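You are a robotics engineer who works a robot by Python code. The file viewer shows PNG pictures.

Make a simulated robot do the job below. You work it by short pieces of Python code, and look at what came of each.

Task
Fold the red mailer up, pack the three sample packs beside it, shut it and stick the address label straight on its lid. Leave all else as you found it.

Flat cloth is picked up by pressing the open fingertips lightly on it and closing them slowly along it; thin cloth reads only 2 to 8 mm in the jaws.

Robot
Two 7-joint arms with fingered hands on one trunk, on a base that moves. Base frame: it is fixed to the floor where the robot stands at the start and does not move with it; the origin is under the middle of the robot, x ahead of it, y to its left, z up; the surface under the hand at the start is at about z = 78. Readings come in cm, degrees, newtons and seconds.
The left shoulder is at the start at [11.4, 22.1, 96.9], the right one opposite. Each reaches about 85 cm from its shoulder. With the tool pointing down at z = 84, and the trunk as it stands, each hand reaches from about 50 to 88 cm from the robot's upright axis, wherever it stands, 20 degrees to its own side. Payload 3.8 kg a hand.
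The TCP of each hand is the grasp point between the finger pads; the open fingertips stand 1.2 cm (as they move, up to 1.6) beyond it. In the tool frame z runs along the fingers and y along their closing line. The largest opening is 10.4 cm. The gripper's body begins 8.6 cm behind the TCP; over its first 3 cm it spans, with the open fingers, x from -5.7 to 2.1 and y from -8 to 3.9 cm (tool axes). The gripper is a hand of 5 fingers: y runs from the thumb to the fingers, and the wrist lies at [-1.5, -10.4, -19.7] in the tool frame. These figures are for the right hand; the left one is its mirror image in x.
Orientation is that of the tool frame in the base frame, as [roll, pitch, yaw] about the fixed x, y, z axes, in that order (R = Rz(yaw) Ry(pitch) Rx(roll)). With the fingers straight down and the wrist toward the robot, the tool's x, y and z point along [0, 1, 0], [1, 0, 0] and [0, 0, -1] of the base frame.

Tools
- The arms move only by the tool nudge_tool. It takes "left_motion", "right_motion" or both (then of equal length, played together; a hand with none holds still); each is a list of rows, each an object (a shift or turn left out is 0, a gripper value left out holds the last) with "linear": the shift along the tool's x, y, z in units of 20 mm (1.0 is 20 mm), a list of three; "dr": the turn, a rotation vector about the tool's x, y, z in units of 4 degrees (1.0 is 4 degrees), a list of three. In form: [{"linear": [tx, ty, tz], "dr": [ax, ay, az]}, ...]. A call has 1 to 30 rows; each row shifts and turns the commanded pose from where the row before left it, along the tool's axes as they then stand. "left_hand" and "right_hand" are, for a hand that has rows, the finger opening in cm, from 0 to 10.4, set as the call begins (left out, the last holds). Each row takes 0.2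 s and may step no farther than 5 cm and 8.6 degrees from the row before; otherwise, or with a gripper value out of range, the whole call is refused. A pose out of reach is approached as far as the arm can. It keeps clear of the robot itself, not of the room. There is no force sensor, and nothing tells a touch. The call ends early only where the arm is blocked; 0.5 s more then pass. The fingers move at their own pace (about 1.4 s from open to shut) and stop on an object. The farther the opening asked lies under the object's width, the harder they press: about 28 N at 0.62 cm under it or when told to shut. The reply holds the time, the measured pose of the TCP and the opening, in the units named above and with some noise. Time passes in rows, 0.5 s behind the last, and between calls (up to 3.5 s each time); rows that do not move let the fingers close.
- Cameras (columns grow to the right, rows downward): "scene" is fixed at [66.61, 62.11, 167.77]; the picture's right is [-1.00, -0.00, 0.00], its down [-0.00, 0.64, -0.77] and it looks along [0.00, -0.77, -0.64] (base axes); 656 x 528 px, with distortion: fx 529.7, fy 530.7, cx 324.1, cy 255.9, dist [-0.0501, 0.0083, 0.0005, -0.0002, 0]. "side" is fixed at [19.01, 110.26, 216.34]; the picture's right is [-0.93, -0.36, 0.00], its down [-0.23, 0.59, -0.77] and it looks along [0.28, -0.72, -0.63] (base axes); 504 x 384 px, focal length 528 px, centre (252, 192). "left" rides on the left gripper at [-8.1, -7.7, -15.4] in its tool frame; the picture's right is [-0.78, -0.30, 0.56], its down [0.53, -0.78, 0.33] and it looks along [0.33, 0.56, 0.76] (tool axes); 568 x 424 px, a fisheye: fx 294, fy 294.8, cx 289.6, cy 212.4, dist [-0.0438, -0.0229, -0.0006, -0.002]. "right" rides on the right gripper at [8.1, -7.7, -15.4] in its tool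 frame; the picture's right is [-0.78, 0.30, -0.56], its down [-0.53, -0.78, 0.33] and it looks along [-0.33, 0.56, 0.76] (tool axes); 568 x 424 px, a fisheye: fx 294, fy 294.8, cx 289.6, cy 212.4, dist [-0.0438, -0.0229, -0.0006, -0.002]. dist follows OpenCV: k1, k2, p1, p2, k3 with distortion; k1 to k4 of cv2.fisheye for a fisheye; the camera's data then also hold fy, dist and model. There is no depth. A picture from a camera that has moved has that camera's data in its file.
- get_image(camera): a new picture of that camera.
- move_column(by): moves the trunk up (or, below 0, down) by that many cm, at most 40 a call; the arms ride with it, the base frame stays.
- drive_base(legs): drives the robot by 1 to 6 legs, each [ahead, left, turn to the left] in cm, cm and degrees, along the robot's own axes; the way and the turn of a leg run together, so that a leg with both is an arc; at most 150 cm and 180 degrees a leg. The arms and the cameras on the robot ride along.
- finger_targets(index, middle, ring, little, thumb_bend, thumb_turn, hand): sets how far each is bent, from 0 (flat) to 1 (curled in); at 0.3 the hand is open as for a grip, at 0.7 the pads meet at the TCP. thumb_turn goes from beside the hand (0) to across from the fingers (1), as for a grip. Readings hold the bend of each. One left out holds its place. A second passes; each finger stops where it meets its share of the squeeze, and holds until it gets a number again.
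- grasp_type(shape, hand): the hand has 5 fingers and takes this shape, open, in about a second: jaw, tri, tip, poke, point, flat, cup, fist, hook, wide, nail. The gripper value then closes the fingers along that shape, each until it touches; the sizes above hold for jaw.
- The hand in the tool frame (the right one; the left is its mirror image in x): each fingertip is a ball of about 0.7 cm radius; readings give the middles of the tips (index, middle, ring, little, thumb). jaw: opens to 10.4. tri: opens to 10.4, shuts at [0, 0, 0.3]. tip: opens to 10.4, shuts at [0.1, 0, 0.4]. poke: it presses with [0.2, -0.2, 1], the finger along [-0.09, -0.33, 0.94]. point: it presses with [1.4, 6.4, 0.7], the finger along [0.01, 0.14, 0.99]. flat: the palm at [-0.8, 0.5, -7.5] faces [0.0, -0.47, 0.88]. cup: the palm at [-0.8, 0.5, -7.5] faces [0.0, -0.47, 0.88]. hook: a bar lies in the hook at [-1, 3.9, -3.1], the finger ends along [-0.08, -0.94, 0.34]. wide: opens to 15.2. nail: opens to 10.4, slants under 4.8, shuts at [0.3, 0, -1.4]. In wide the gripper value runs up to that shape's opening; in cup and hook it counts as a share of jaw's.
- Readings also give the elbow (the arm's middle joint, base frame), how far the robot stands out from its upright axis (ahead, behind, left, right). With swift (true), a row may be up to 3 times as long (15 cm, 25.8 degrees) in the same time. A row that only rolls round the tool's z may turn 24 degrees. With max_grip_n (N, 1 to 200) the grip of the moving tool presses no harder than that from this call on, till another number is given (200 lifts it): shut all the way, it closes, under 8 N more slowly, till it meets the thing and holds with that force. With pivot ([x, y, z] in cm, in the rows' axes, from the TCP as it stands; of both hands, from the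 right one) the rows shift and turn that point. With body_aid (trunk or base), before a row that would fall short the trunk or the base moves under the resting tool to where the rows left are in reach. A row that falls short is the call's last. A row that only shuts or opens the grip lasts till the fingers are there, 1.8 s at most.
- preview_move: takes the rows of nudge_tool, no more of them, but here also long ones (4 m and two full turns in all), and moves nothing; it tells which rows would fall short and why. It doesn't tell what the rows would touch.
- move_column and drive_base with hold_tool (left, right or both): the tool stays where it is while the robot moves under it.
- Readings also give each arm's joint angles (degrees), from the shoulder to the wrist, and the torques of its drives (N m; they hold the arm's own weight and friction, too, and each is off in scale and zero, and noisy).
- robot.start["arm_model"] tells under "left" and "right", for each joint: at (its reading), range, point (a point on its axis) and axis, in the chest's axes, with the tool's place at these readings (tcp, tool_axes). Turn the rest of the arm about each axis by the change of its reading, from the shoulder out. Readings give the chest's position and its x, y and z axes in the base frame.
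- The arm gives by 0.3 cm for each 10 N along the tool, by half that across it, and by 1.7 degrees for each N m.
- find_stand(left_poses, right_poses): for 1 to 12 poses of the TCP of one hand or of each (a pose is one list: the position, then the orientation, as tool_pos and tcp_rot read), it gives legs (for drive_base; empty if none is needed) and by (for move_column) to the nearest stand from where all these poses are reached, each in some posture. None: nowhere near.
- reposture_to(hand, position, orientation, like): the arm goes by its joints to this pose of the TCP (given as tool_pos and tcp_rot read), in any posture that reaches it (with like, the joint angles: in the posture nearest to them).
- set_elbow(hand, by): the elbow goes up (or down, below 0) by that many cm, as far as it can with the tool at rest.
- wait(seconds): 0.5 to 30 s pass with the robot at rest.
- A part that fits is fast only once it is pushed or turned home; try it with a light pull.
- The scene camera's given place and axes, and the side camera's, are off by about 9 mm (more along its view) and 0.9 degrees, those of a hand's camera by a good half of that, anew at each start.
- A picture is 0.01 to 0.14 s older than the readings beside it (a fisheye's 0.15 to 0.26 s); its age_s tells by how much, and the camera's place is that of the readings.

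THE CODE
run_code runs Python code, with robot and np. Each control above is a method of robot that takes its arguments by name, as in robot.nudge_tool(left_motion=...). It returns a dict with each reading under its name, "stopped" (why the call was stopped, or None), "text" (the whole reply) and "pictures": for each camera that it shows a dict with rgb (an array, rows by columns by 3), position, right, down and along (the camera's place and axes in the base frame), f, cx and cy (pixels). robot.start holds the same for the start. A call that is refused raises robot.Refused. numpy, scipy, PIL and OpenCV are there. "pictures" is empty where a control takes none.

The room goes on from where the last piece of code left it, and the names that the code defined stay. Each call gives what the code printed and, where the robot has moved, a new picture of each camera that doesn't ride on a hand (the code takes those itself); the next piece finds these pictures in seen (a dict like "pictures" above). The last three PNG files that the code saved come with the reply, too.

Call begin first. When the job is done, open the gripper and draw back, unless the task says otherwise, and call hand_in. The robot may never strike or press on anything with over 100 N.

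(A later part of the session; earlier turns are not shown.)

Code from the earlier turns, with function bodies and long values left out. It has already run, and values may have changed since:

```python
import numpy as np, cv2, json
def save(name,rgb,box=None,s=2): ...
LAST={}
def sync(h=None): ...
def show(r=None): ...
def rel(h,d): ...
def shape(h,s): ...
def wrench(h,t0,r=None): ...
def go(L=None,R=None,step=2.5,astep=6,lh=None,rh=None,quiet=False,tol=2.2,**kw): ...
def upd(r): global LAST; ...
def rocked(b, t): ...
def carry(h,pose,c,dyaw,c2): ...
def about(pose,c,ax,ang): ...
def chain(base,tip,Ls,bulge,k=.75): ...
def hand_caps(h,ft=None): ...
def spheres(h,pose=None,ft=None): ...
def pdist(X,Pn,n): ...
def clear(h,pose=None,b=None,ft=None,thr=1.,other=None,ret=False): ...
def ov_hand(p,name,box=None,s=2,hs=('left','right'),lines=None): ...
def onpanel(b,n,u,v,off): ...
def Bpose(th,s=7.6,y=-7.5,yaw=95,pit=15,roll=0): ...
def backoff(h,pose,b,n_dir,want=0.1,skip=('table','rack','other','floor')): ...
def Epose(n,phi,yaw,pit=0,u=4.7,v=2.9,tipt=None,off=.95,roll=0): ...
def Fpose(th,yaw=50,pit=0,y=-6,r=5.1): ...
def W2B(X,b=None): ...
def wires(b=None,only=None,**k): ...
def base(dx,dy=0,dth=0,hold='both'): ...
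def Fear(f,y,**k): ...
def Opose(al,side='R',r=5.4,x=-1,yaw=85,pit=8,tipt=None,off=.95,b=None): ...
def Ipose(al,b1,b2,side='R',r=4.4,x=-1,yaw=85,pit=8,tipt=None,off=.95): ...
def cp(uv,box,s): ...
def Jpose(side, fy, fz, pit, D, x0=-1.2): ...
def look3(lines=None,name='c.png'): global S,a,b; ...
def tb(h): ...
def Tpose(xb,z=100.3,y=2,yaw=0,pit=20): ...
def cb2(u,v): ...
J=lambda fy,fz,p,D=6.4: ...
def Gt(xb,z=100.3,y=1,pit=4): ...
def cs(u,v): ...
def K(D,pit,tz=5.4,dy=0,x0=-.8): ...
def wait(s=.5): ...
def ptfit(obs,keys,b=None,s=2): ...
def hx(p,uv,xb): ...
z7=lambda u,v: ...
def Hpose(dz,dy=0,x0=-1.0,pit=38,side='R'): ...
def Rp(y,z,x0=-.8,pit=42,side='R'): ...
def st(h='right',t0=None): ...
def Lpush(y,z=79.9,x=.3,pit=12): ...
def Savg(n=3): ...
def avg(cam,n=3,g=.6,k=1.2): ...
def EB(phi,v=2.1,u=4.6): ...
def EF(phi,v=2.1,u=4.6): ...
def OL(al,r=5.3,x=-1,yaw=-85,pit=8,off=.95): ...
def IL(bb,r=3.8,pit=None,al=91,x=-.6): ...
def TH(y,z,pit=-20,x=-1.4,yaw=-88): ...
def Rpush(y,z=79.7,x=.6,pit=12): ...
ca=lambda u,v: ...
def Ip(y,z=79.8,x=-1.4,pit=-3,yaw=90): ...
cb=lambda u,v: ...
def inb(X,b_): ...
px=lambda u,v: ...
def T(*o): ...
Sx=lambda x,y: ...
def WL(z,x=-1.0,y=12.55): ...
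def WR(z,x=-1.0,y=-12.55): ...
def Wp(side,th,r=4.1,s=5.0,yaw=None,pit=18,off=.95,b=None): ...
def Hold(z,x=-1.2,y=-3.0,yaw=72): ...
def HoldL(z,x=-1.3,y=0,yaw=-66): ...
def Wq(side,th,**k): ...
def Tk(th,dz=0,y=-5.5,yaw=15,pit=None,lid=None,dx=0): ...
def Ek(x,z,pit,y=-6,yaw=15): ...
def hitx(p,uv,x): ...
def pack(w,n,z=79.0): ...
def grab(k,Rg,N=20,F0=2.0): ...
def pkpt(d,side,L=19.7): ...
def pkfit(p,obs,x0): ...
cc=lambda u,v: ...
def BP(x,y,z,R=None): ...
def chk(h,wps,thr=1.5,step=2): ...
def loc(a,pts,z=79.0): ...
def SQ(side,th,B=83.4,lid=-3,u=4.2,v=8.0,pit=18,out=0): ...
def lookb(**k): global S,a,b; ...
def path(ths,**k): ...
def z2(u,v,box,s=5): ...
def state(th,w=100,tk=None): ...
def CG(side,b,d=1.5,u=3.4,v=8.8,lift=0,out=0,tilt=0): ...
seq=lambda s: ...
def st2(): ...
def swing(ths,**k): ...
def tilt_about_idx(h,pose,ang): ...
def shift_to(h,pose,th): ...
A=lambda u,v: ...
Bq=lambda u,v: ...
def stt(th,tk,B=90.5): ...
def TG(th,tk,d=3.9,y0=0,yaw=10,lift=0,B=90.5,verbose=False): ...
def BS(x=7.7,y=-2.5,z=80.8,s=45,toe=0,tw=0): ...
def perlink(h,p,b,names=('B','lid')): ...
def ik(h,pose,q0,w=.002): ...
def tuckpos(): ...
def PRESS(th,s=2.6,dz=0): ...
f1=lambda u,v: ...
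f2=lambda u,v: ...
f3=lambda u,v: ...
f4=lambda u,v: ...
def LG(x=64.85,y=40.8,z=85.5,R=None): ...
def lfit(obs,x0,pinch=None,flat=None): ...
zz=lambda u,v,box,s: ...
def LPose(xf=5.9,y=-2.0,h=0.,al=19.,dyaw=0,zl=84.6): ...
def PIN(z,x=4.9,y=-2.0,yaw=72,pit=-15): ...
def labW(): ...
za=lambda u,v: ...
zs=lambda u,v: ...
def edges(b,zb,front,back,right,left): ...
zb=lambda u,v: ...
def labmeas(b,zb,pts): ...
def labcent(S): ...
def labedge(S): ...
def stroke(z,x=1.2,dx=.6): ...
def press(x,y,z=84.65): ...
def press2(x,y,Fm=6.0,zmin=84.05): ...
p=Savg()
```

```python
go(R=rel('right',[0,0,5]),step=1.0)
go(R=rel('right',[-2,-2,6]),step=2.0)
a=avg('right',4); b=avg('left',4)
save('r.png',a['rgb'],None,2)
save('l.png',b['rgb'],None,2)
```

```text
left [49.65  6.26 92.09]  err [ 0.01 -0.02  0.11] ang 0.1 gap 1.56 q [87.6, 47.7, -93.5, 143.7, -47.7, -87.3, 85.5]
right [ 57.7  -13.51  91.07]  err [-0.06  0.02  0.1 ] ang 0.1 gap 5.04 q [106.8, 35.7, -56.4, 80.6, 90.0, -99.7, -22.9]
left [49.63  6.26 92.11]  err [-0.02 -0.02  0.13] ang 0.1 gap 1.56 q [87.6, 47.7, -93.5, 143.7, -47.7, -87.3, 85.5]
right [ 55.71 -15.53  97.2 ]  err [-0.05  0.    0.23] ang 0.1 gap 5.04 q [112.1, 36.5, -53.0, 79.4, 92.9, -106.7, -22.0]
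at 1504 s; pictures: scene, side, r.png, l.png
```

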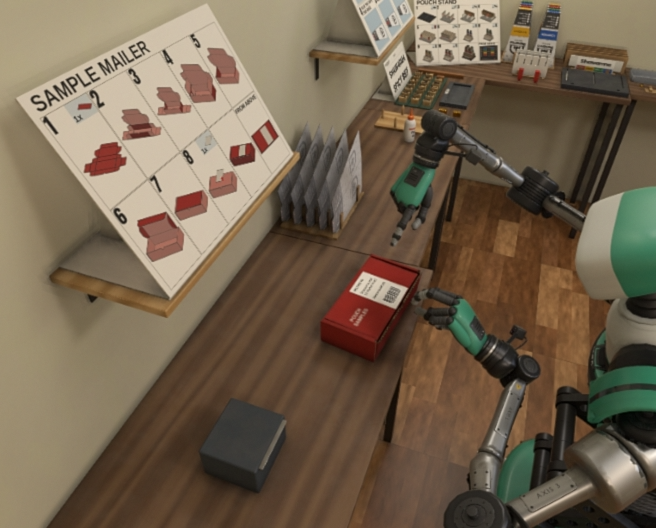

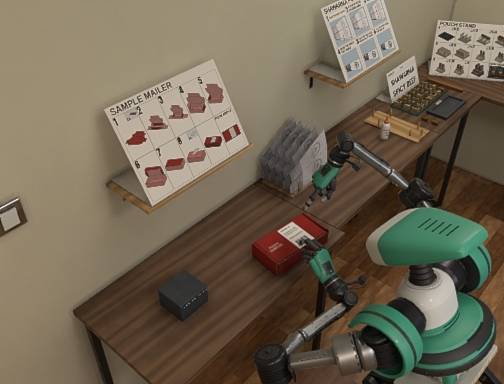

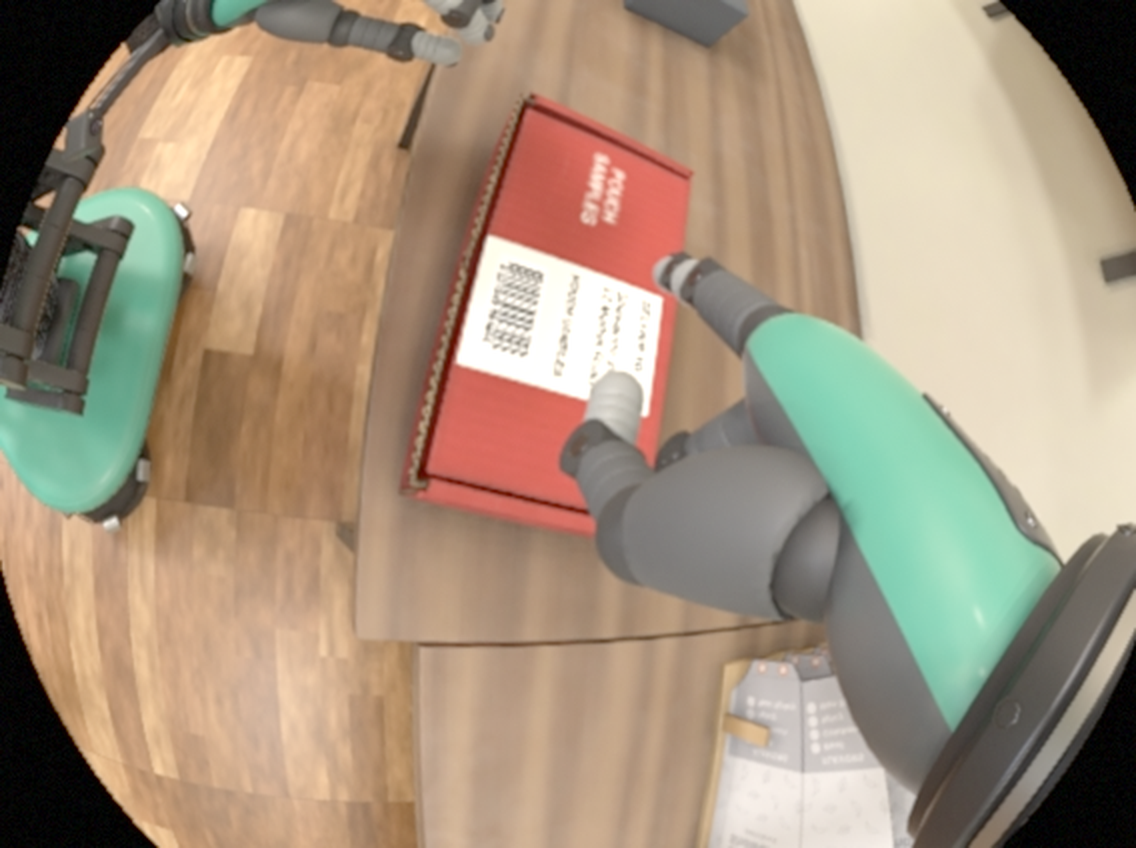

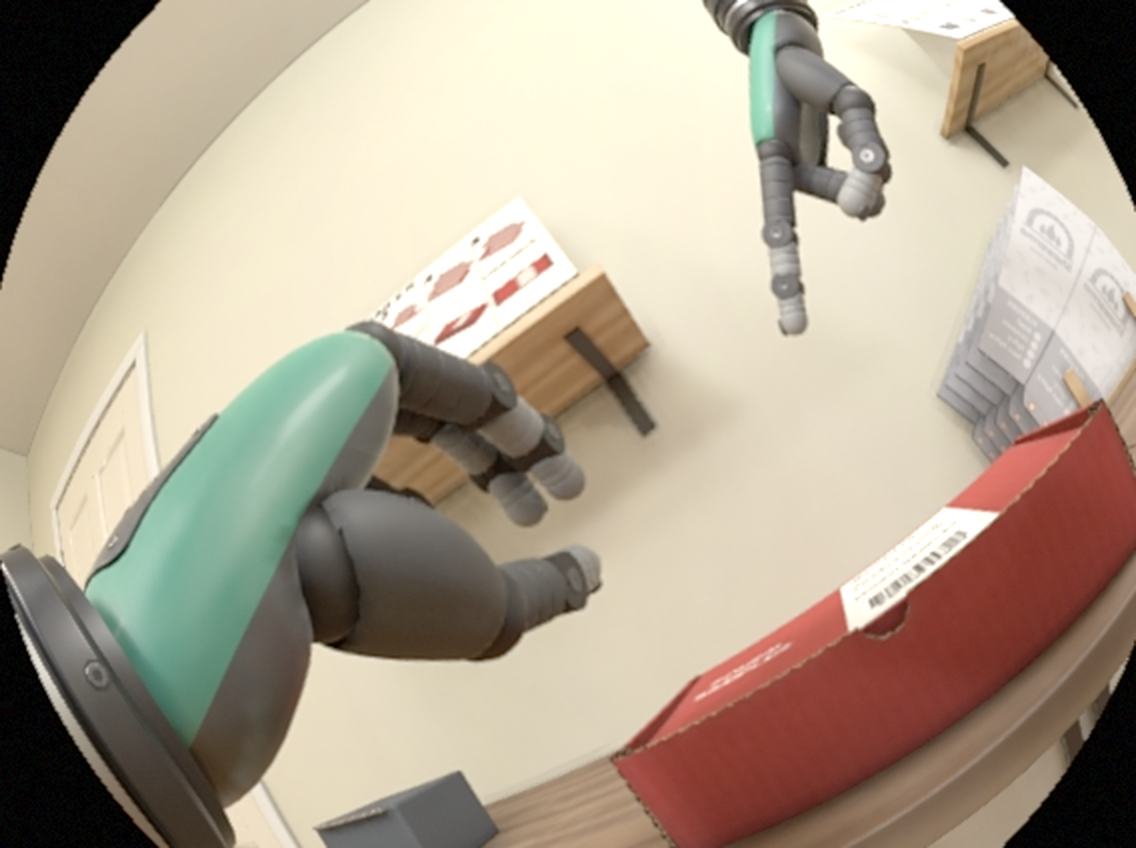

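```python
r=robot.move_column(by=10)
upd(r); sync()
shape('right','jaw'); shape('left','jaw')
show()
p=robot.get_image(camera='side')['pictures']['side']
save('side.png',p['rgb'],(300,180,504,384),5)
```

```text
left [ 49.72   6.29 102.  ]  err [0.01 0.03 0.24] ang 0.3 gap 9.61 q [29.6, 33.4, -48.9, 134.8, -59.1, -53.1, 68.9]
right [ 55.8  -15.63 107.05]  err [-0.04  0.03  0.19] ang 0.1 gap 10.31 q [94.8, 24.4, -37.6, 67.8, 73.6, -113.0, -31.1]
at 1508 s; pictures: scene, side, side.png
```

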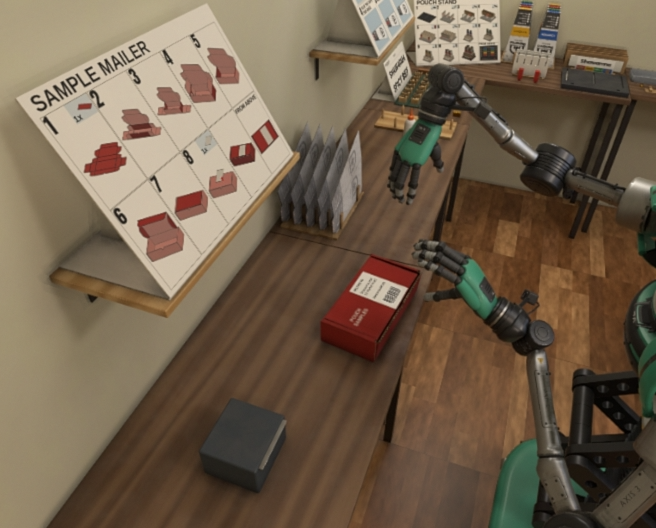

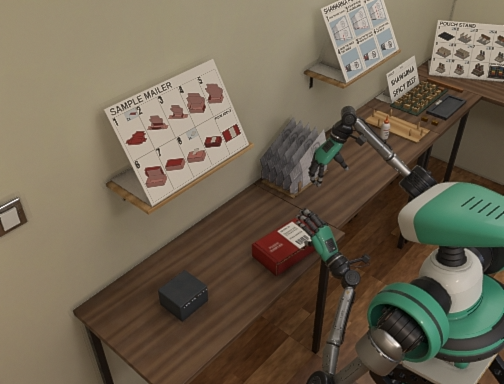

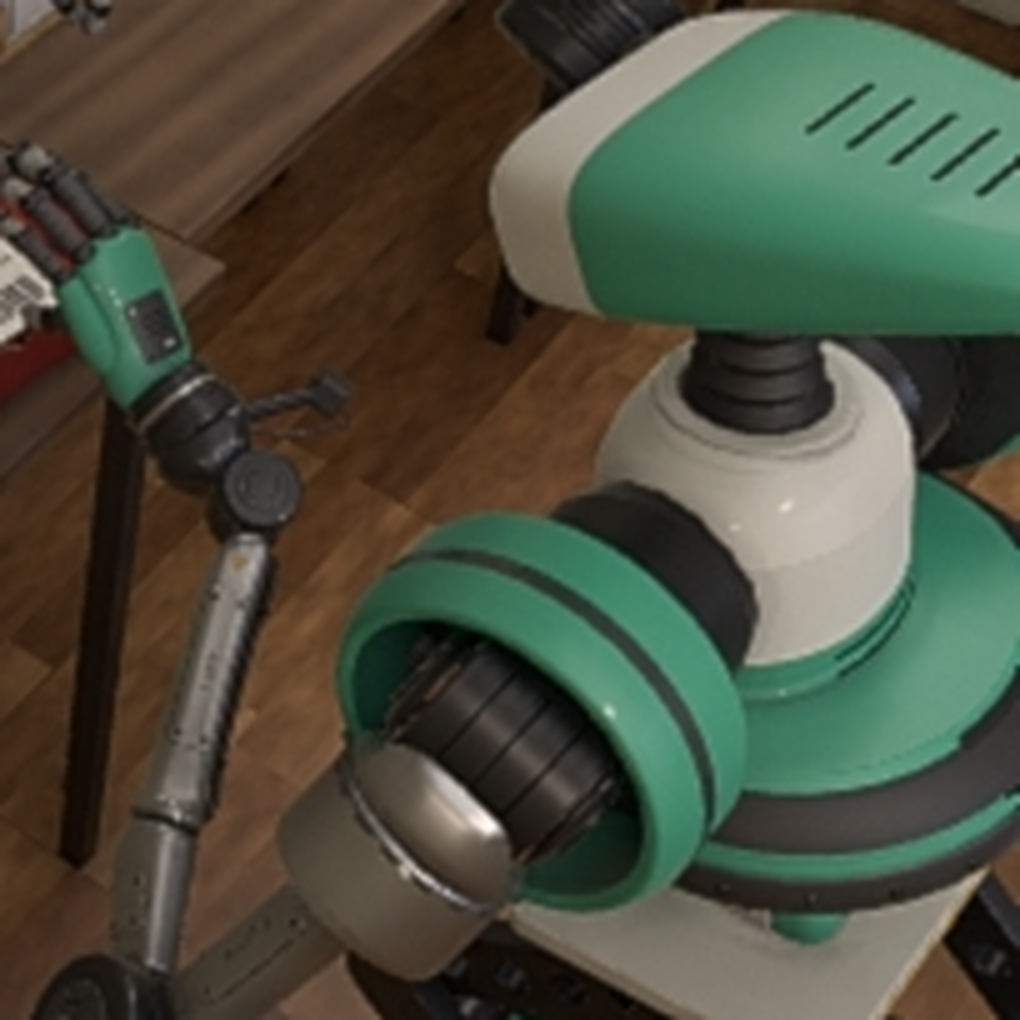

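```python
try:
    go(L=rel('left',[-3,14,6]),R=rel('right',[-7,-10,0]),step=2.0)
except Exception as e:
    print('short',e)
wait(8)
p=Savg(); print(labedge(p))
save('s.png',p['rgb'],(300,220,470,390),6)
s0=robot.start['pictures']['scene']['rgb']
from PIL import Image
Image.fromarray(np.hstack([s0,robot.get_image(camera='scene')['pictures']['scene']['rgb']])).save('cmp.png')
s0=robot.start['pictures']['side']['rgb']
Image.fromarray(np.hstack([s0,robot.get_image(camera='side')['pictures']['side']['rgb']])).resize((1512,576)).save('cmp2.png')
```

```text
left [ 48.44  12.33 104.61]  err [ 1.73 -7.93 -3.15] ang 0.2 gap 9.73 q [25.2, 47.0, -38.7, 144.0, -50.7, -52.3, 72.3]
right [ 52.09 -20.67 107.17]  err [3.25 4.99 0.31] ang 0.4 gap 10.31 q [97.3, 40.1, -47.5, 78.0, 89.2, -108.8, -29.3]
[12.3, -43.33, 109.36]
left joints allow a turn about the tool's z of: [0.0, -90.0]
right joints allow a turn about the tool's z of: [170.0, -40.0]
trunk travel left (down, up): [-17.8, 27.9]
robot x, y, heading: [-0.5, 4.45, -23.0]
stands out: [62.7, 33.9, 48.9, 47.1]
chest position: [2.22, 3.61, 110.09]
chest axes: [[0.9017, -0.3815, -0.2034], [0.3897, 0.9209, 0.0004], [0.1872, -0.0797, 0.9791]]
CMD was {'left': (array([ 46.7 ,  20.26, 107.76]), array([[ 0.17,  0.26,  0.95],
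       [ 0.98, -0.13, -0.14],
       [ 0.08,  0.96, -0.27]])), 'right': (array([ 48.84, -25.66, 106.86]), array([[-0.91,  0.41, -0.11],
       [ 0.42,  0.87, -0.23],
       [ 0.  , -0.26, -0.97]]))}
short None[]
(np.float64(64.3), np.float64(358.28), np.float64(315.9))
at 1520 s; pictures: scene, side, s.png, cmp.png, cmp2.png
```

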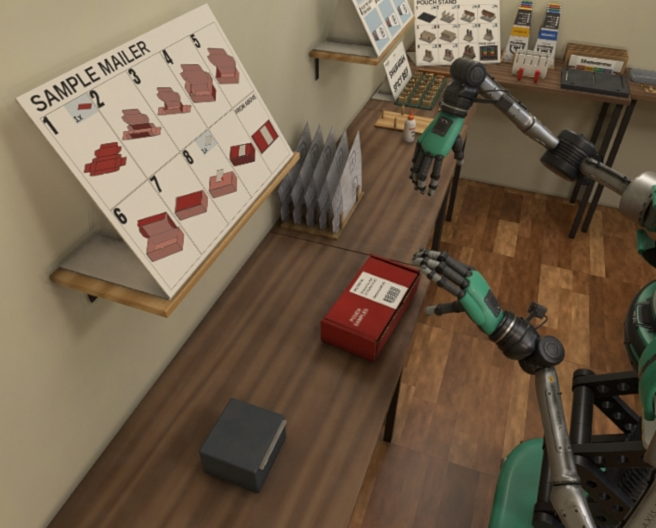

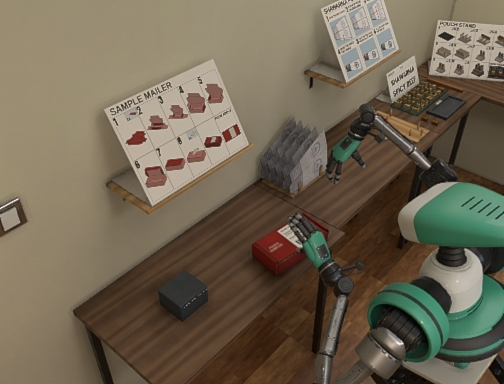

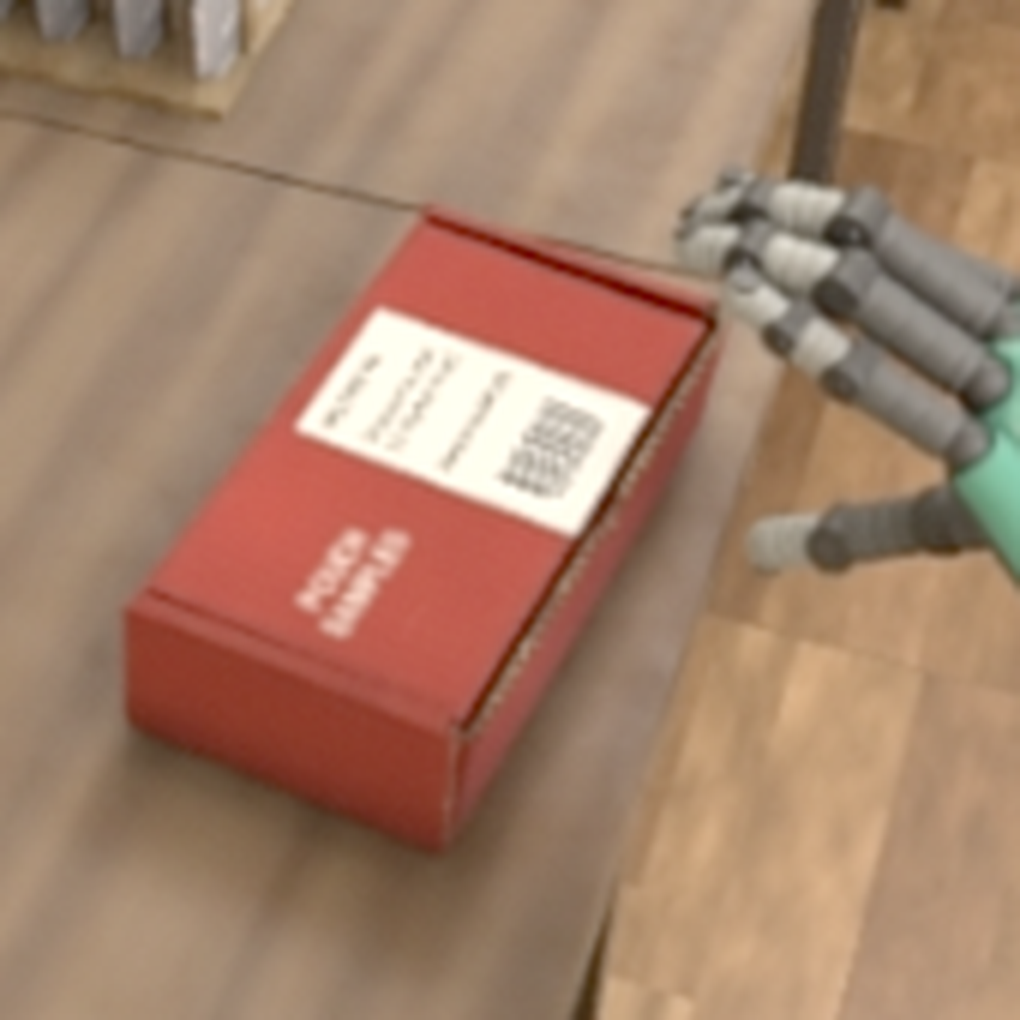

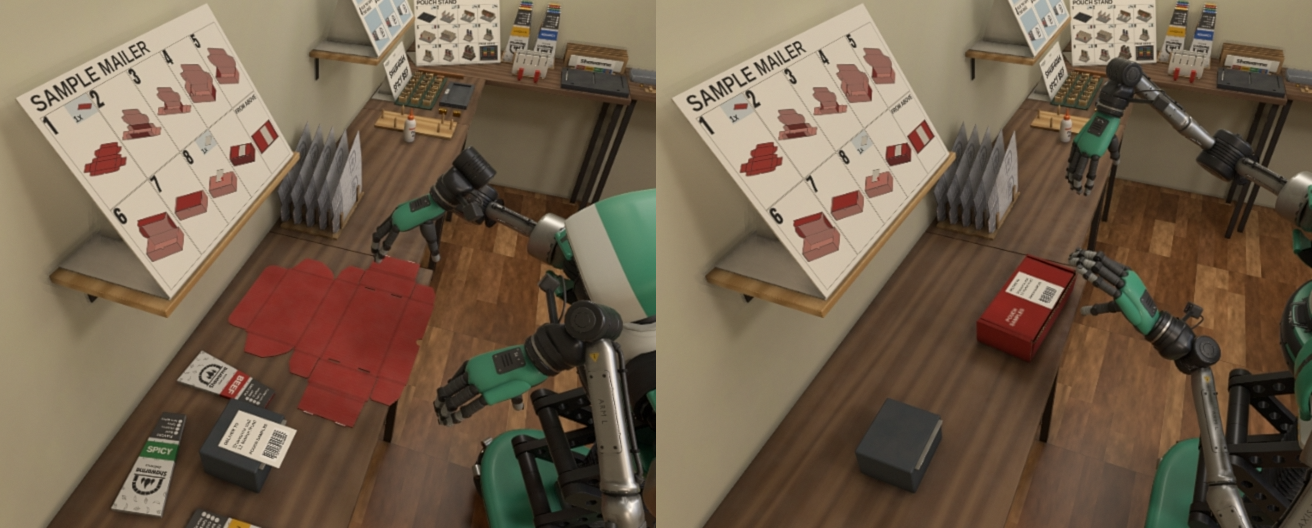

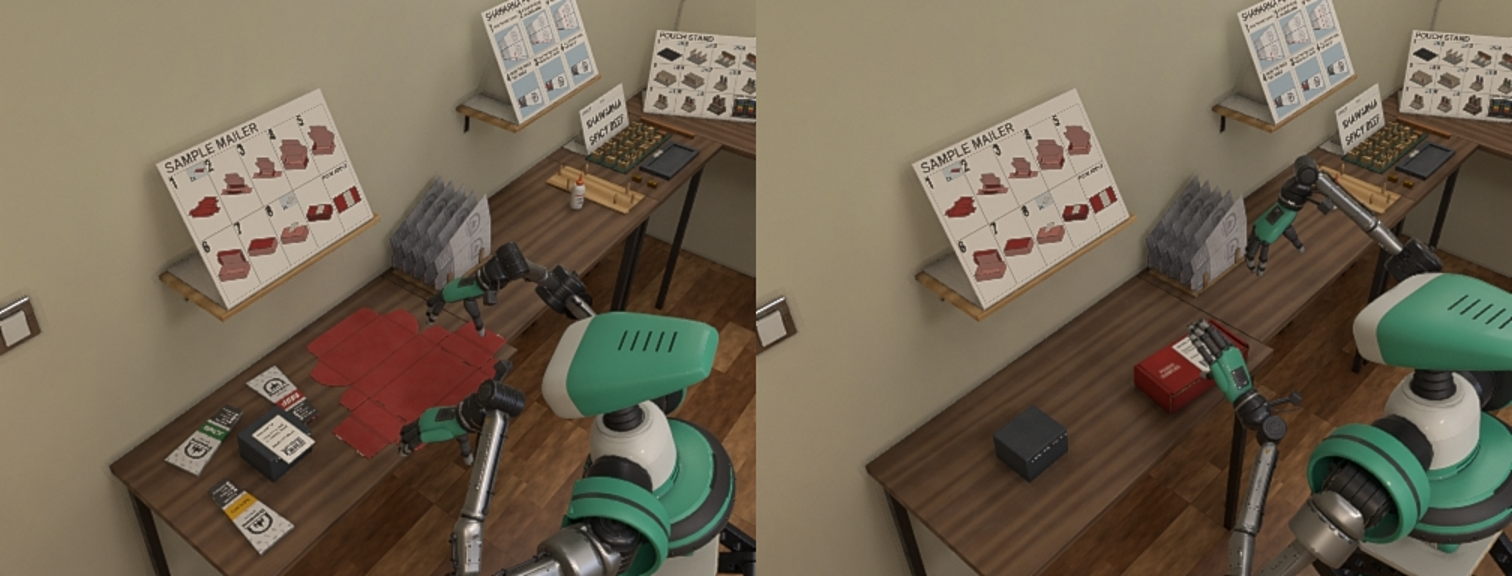

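Request:
hand_in()

```text
Handed in.
```

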